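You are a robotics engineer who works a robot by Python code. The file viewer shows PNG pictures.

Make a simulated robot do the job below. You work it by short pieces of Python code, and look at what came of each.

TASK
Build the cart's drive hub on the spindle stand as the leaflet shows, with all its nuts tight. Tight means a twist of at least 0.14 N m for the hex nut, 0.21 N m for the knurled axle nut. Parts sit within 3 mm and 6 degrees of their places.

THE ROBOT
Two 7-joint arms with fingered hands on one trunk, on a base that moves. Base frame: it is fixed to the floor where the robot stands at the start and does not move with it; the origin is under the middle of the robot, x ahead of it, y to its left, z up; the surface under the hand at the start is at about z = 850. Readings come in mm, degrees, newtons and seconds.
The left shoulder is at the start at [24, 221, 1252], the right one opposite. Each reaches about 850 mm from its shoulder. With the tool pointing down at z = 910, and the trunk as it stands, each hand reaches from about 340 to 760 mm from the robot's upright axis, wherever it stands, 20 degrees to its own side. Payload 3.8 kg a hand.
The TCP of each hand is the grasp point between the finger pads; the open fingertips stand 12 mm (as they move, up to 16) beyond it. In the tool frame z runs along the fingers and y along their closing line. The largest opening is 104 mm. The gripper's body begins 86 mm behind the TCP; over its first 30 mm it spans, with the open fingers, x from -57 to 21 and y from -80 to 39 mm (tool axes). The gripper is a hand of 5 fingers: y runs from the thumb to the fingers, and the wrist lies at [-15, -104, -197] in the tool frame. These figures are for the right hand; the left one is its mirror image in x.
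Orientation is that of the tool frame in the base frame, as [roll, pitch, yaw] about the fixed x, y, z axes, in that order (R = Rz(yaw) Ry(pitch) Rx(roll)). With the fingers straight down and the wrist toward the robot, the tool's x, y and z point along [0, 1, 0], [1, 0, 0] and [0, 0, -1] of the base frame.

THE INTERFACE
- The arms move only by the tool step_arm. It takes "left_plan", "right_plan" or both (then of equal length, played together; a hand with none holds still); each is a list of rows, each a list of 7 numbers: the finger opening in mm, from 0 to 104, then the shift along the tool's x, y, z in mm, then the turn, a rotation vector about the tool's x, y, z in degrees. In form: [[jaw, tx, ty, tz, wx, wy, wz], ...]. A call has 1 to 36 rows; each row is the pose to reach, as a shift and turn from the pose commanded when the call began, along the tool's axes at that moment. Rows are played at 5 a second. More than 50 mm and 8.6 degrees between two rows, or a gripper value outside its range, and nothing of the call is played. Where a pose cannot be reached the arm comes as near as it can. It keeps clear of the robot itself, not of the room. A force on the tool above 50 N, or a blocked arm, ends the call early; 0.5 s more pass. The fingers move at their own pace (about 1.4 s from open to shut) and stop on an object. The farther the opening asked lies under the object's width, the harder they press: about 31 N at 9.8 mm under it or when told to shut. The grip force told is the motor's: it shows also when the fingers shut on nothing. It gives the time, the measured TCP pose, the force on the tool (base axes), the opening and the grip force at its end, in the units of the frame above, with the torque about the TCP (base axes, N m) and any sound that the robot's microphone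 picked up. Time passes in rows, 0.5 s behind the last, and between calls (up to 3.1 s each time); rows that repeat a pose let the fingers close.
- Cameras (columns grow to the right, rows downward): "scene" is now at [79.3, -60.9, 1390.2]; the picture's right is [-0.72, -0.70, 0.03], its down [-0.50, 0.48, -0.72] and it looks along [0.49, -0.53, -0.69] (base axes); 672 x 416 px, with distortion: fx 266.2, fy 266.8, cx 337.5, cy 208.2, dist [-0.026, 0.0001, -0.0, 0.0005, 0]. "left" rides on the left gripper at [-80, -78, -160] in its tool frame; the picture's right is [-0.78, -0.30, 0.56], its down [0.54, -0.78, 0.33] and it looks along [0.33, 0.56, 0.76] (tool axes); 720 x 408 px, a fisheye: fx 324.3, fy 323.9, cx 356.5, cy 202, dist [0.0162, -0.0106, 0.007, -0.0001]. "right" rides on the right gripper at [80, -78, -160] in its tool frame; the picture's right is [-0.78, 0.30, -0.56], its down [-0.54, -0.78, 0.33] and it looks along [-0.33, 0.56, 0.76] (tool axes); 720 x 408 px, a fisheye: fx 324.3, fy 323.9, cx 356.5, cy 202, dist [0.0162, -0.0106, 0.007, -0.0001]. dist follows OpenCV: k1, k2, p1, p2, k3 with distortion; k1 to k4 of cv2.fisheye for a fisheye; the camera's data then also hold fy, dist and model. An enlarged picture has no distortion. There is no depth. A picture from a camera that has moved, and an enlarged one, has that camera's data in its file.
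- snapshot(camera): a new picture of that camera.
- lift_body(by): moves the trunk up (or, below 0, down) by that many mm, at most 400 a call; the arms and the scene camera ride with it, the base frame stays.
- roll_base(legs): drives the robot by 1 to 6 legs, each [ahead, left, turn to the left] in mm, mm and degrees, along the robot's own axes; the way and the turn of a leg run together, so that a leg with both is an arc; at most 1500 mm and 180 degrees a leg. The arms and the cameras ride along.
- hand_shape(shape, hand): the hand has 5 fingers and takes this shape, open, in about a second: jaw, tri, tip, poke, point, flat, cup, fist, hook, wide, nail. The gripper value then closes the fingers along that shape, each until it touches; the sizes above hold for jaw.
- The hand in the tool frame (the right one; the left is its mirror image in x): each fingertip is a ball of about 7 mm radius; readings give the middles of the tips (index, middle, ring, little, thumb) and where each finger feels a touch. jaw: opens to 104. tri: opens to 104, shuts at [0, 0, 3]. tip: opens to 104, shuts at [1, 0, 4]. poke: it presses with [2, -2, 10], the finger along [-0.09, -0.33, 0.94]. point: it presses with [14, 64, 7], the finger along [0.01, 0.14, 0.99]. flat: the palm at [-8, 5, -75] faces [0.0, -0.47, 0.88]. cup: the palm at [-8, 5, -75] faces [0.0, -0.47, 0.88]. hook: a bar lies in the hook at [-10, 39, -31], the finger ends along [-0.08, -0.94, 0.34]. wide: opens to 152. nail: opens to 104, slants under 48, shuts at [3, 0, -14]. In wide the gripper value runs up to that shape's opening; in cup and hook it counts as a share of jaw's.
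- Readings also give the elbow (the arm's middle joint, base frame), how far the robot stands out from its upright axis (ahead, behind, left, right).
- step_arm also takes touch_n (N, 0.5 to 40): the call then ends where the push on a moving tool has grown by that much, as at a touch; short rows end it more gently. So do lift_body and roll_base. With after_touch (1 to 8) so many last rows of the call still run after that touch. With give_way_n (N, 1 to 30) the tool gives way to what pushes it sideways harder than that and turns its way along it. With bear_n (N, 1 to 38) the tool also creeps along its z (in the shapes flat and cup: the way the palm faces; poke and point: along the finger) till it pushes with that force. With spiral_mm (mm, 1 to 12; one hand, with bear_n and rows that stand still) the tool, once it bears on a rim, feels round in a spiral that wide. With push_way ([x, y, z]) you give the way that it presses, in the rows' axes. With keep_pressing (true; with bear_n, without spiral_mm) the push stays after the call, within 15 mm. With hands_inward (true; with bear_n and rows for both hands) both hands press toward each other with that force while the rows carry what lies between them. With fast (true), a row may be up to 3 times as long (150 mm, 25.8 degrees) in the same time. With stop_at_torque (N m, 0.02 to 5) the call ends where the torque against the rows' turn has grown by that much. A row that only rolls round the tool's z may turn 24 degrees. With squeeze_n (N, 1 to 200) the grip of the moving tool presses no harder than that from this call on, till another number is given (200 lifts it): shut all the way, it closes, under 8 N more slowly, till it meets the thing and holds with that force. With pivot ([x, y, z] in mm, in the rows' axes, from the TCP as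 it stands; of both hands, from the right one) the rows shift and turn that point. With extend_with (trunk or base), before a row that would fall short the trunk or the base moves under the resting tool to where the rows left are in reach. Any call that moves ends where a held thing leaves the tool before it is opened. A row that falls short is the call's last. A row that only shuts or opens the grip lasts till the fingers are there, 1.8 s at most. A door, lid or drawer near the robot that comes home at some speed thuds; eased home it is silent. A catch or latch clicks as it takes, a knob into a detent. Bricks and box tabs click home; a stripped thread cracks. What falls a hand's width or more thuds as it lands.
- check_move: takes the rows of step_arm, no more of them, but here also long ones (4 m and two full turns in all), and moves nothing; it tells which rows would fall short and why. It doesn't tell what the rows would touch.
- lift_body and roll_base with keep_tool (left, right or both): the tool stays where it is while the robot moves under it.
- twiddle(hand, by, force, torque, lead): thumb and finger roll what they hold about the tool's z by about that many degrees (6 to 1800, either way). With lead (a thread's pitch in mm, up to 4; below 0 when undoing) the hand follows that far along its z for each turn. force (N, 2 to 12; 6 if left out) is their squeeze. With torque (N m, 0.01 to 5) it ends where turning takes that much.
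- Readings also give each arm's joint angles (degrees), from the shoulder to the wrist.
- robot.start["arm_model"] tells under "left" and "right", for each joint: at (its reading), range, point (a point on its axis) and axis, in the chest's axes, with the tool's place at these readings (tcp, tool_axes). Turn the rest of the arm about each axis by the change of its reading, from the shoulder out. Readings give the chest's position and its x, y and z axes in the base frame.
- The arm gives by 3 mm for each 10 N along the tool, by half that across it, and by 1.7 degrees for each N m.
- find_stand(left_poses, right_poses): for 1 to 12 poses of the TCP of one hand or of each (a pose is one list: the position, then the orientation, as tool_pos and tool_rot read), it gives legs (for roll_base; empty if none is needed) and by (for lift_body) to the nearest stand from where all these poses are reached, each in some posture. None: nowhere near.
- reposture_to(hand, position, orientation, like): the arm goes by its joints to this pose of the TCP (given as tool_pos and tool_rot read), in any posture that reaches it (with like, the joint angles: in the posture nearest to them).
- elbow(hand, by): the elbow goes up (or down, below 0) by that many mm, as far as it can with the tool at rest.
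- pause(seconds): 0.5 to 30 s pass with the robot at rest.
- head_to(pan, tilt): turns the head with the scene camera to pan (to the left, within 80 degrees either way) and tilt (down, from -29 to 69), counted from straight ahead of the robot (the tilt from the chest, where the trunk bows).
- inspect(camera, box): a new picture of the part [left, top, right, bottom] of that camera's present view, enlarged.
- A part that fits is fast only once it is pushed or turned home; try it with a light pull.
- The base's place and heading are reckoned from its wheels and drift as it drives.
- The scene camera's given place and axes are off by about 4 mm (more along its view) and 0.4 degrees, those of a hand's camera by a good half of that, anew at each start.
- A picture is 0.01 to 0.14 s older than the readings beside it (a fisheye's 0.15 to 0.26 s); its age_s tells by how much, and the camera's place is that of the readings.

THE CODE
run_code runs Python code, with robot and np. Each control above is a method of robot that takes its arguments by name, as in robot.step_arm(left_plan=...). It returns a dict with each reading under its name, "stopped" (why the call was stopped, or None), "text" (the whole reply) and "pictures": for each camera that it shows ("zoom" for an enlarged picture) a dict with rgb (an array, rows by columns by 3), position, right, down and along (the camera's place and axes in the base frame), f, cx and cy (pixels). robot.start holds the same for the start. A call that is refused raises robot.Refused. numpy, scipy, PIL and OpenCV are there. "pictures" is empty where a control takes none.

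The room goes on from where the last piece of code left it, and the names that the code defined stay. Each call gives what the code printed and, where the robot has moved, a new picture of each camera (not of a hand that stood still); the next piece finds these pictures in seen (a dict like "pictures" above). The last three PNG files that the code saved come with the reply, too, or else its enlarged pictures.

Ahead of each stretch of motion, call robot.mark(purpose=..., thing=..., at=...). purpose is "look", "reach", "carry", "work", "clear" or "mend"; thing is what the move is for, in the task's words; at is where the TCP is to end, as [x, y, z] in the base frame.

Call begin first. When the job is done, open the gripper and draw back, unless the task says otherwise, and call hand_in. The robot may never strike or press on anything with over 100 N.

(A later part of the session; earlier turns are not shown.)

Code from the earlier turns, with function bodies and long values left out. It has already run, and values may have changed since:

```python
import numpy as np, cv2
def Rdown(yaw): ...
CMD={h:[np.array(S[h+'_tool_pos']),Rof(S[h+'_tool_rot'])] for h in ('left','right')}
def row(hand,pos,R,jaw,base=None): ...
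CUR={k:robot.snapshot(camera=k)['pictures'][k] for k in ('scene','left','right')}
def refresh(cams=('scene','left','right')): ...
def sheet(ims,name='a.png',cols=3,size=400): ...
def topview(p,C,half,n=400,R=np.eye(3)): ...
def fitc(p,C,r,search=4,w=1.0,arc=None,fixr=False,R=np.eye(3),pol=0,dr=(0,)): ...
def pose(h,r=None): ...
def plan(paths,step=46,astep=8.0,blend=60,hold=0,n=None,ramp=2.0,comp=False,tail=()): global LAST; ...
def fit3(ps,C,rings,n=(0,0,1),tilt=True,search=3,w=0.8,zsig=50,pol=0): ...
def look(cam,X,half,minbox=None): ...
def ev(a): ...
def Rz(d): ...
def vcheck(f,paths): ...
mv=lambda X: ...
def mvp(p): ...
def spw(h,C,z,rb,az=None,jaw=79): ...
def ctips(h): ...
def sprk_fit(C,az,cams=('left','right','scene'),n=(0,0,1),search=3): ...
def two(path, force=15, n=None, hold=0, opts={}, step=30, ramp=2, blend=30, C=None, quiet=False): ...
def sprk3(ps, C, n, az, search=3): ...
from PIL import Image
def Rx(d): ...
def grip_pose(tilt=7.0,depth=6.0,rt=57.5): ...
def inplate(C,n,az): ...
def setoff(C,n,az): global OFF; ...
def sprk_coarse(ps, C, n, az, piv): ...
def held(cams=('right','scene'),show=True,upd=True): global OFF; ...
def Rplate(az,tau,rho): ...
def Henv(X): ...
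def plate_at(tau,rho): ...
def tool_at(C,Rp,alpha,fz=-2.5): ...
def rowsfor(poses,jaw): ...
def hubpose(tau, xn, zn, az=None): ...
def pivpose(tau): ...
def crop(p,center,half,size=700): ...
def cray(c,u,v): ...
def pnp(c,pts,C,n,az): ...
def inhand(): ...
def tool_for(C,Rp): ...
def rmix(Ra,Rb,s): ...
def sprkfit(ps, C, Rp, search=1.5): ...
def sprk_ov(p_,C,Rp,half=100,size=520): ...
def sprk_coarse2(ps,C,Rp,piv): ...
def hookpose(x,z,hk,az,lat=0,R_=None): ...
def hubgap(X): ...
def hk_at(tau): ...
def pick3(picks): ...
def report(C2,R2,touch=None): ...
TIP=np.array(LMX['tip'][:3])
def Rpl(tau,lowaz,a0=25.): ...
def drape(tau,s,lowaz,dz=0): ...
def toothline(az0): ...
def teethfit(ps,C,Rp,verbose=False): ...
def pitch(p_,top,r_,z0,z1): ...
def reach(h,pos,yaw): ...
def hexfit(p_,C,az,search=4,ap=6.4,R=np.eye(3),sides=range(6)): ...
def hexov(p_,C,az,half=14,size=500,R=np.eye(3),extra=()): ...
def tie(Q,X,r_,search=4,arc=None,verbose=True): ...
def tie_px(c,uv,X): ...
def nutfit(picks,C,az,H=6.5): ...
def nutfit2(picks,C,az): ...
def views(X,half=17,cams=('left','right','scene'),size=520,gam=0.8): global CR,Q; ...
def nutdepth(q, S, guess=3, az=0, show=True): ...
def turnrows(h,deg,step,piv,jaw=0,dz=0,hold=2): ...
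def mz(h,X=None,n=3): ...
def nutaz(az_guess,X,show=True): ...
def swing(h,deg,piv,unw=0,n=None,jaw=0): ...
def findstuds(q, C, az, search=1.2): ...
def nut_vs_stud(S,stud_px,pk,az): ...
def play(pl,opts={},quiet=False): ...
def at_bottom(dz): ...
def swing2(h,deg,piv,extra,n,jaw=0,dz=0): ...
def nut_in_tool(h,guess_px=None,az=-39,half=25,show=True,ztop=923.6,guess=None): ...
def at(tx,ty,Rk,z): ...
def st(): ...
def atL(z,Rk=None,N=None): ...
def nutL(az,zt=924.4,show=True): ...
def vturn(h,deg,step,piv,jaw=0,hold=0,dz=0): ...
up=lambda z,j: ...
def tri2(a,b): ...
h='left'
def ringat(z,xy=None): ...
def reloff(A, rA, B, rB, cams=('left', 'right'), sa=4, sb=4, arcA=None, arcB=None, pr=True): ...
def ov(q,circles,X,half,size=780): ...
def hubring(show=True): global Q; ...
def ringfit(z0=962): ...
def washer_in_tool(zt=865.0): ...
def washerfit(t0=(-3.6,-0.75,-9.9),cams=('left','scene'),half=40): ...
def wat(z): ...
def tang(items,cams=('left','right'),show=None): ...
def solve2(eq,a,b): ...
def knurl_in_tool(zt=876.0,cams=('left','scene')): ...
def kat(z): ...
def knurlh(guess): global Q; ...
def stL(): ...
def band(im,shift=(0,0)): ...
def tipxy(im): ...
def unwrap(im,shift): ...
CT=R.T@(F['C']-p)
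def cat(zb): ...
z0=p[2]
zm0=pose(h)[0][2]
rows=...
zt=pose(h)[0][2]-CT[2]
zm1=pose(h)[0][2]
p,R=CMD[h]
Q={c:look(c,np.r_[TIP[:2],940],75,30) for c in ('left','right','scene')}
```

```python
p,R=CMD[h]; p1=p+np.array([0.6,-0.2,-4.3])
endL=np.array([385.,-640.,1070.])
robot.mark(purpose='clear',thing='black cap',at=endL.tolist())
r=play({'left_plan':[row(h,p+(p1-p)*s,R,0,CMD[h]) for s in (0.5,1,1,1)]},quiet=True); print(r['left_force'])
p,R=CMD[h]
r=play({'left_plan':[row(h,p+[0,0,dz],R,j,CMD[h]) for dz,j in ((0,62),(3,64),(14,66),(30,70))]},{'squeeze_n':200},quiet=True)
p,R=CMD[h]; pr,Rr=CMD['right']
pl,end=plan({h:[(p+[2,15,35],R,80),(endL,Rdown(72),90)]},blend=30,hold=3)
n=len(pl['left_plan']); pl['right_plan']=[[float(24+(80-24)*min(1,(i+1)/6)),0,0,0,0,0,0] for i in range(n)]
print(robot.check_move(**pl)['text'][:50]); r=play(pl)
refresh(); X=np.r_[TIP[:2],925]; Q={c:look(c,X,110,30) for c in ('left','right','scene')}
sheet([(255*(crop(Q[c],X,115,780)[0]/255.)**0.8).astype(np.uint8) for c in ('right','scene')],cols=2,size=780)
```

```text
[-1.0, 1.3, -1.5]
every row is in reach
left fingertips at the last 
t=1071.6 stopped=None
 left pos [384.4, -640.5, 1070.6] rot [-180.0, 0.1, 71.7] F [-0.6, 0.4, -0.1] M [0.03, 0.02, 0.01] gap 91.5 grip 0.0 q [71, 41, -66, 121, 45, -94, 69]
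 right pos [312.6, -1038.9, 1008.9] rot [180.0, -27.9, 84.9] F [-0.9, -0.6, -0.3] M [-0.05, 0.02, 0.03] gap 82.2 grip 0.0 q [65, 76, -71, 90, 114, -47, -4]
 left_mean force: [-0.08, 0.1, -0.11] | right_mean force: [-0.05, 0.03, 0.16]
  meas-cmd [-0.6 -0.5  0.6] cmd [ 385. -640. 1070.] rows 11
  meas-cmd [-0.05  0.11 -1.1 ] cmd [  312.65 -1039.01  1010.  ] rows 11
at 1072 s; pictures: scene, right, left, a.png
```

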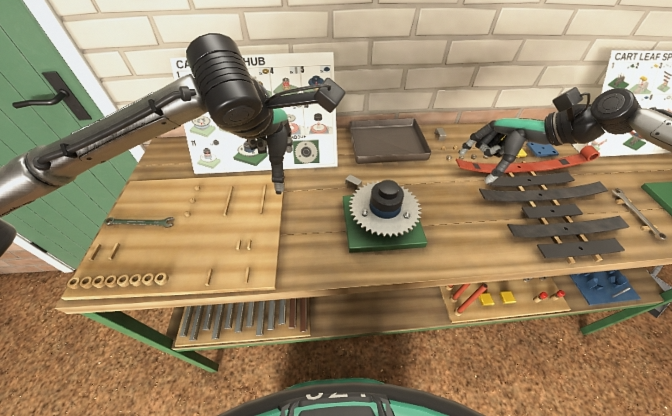

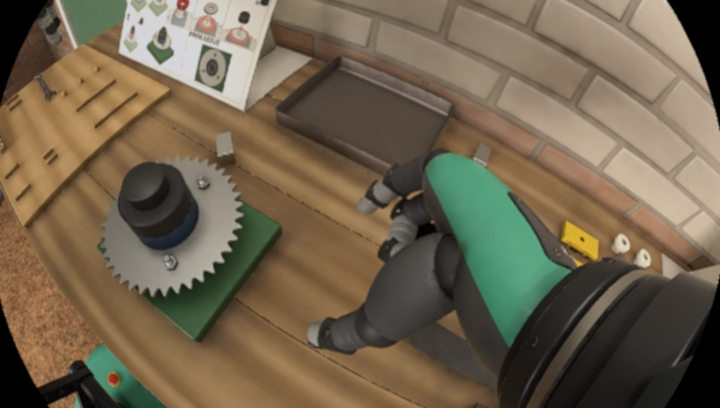

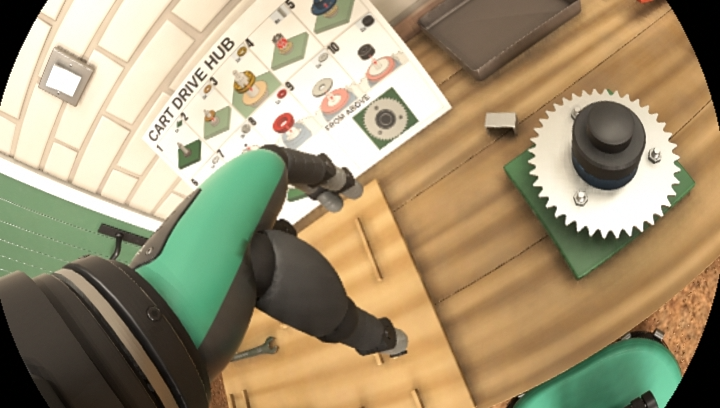

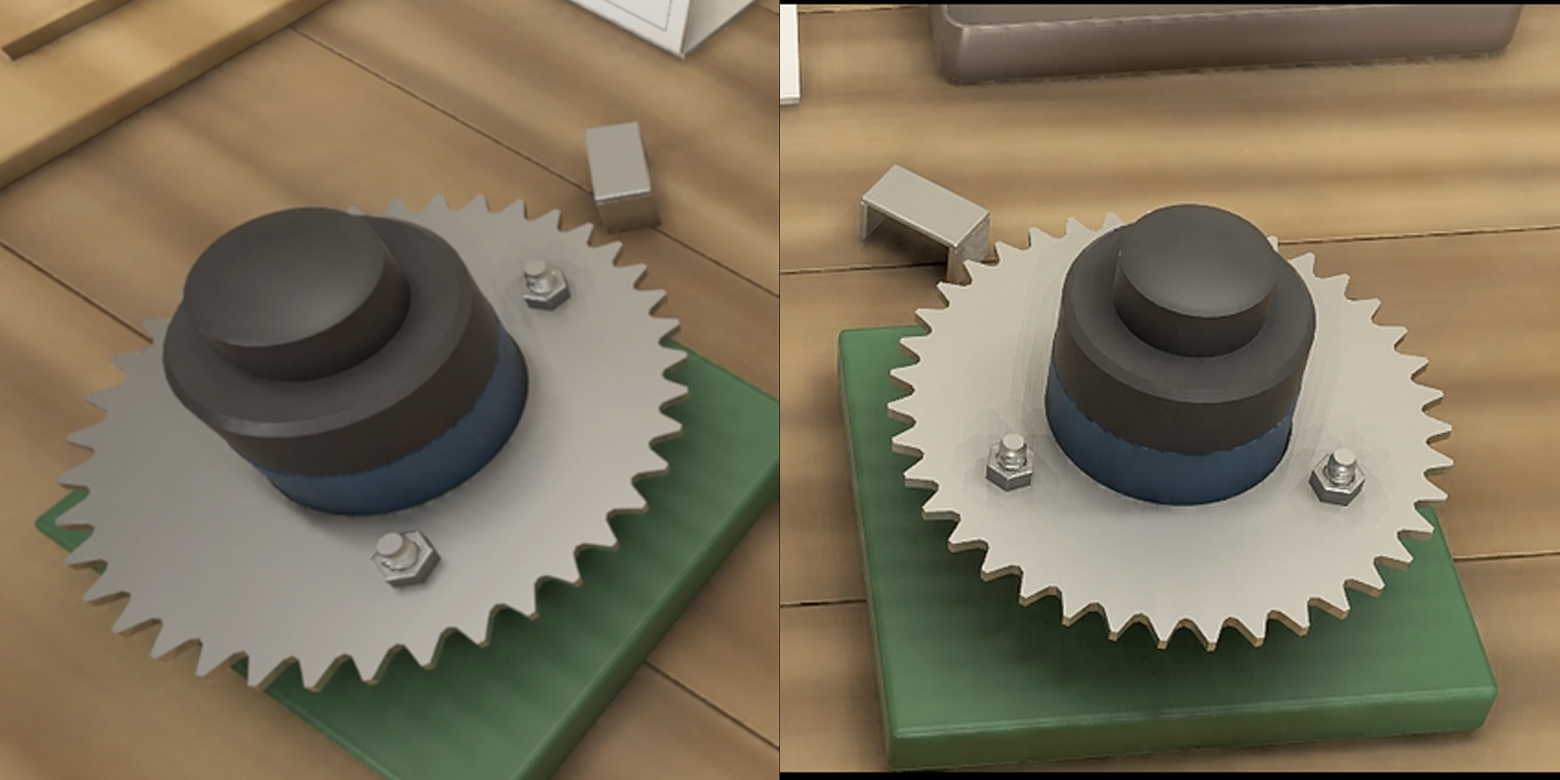

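```python
refresh(); Q={c:look(c,np.r_[TIP[:2],940],75,30) for c in ('left','right','scene')}
eq=tang([('top',21.4,980.8,None),('foot',35.5,939.5,(-80,80)),('hfoot',35.75,917.1,(-70,70))],cams=('left','right','scene'))
C_,n_,inl=fit3([Q['left'],Q['right'],Q['scene']],np.r_[TIP[:2],980.8],[(21.4,0,None)],search=4); print('cap top',C_.round(1),np.degrees(n_[:2]).round(1),inl)
for c in Q:
    s_=[]
    for k in range(3):
        X=np.r_[TIP[:2],931.7]+54*ev(-17+120*k); q=look(c,X,15,30)
        F=fitc(q,X,2.97,search=4,fixr=True,w=0.6) if q is not None else None
        s_.append(F and (round(float((np.degrees(np.arctan2(*(F['C']-TIP)[1::-1]))+60)%120-60),1),round(float(np.hypot(*(F['C']-TIP)[:2])),1),round(float(F['inl']),2)))
    print(c,s_)
qs=look('scene',np.r_[TIP[:2],880],150); im,M=crop(qs,np.r_[TIP[:2],880],140,780)
sheet([topview(qs,np.r_[TIP[:2],868],130,780),topview(look('left',np.r_[TIP[:2],900],130),np.r_[TIP[:2],923],130,780)],cols=2,size=780)
Image.fromarray(np.vstack([robot.start['pictures']['scene']['rgb'],CUR['scene']['rgb']])).save('c.png')
```

```text
left | top t-0.31 r1.53 (0.70) | foot t-0.68 r1.75 (0.59) | hfoot t0.02 r1.84 (0.78) az 111
right | top t-0.93 r-1.64 (0.65) | foot t-1.43 r-1.41 (0.51) | hfoot t-0.81 r-0.11 (0.68) az -120
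scene | top t-0.09 r0.49 (0.72) | foot t-0.48 r0.58 (0.55) | hfoot t0.54 r1.13 (0.63) az 143
cap top [ 343.2 -846.6  981. ] [-0.5 -0.2] [(0.67, 99), (0.76, 104), (0.23, 70)]
left [(-17.0, 49.6, 0.51), (-18.8, 57.8, 0.64), (-20.1, 51.7, 0.69)]
right [(-21.5, 52.3, 0.68), (-15.7, 53.3, 0.68), (-20.1, 55.4, 0.6)]
scene [(-12.3, 54.6, 0.68), (-17.8, 57.6, 0.64), (-17.0, 51.5, 0.68)]
at 1072 s; pictures: a.png, c.png
```

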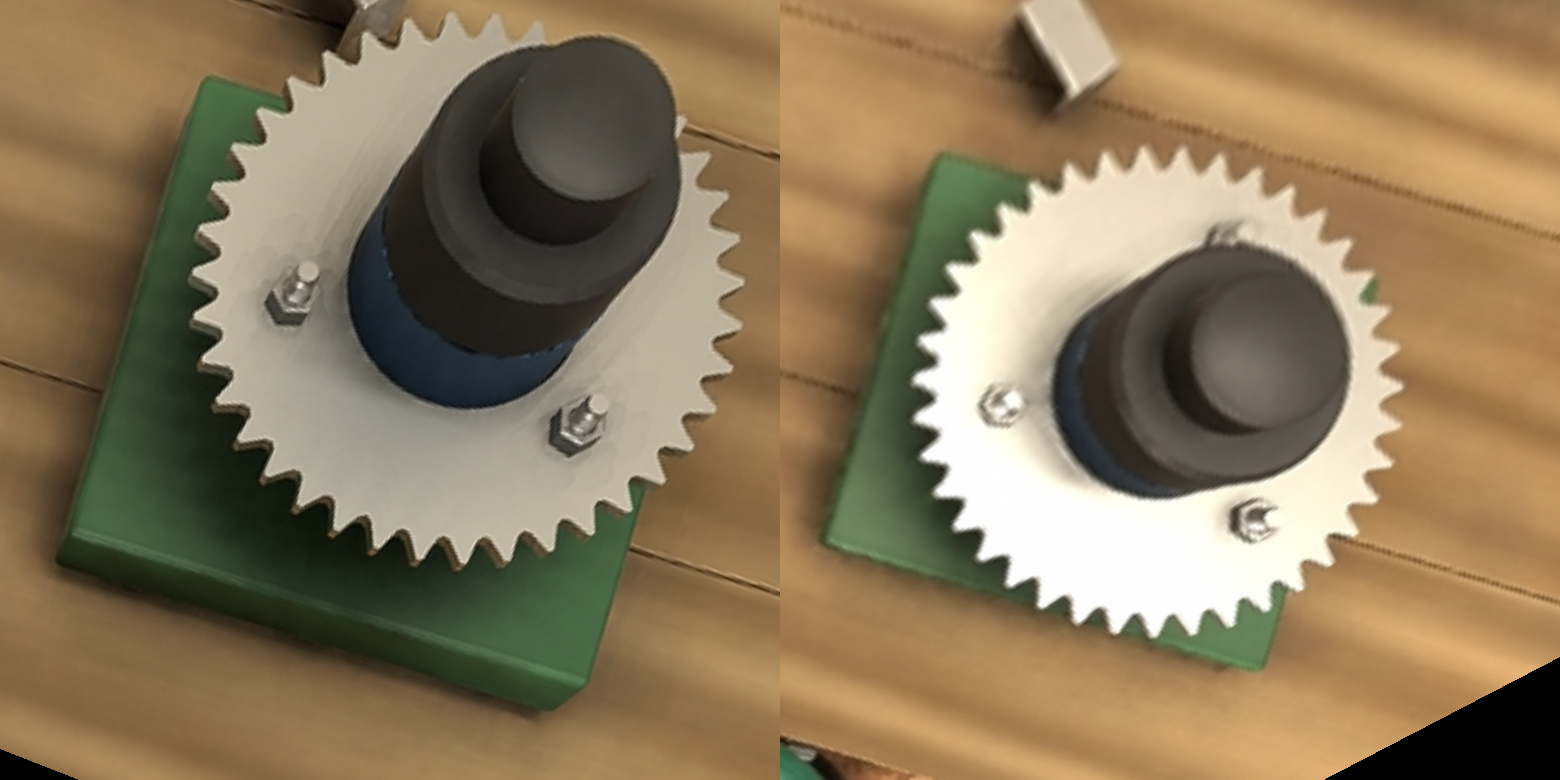

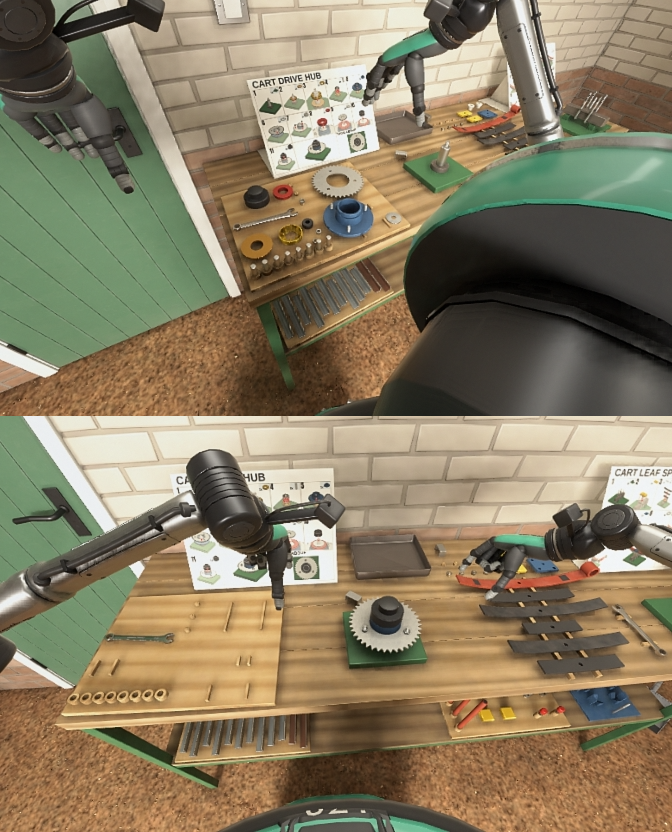

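Request:
hand_in()

```text
Handed in.
```

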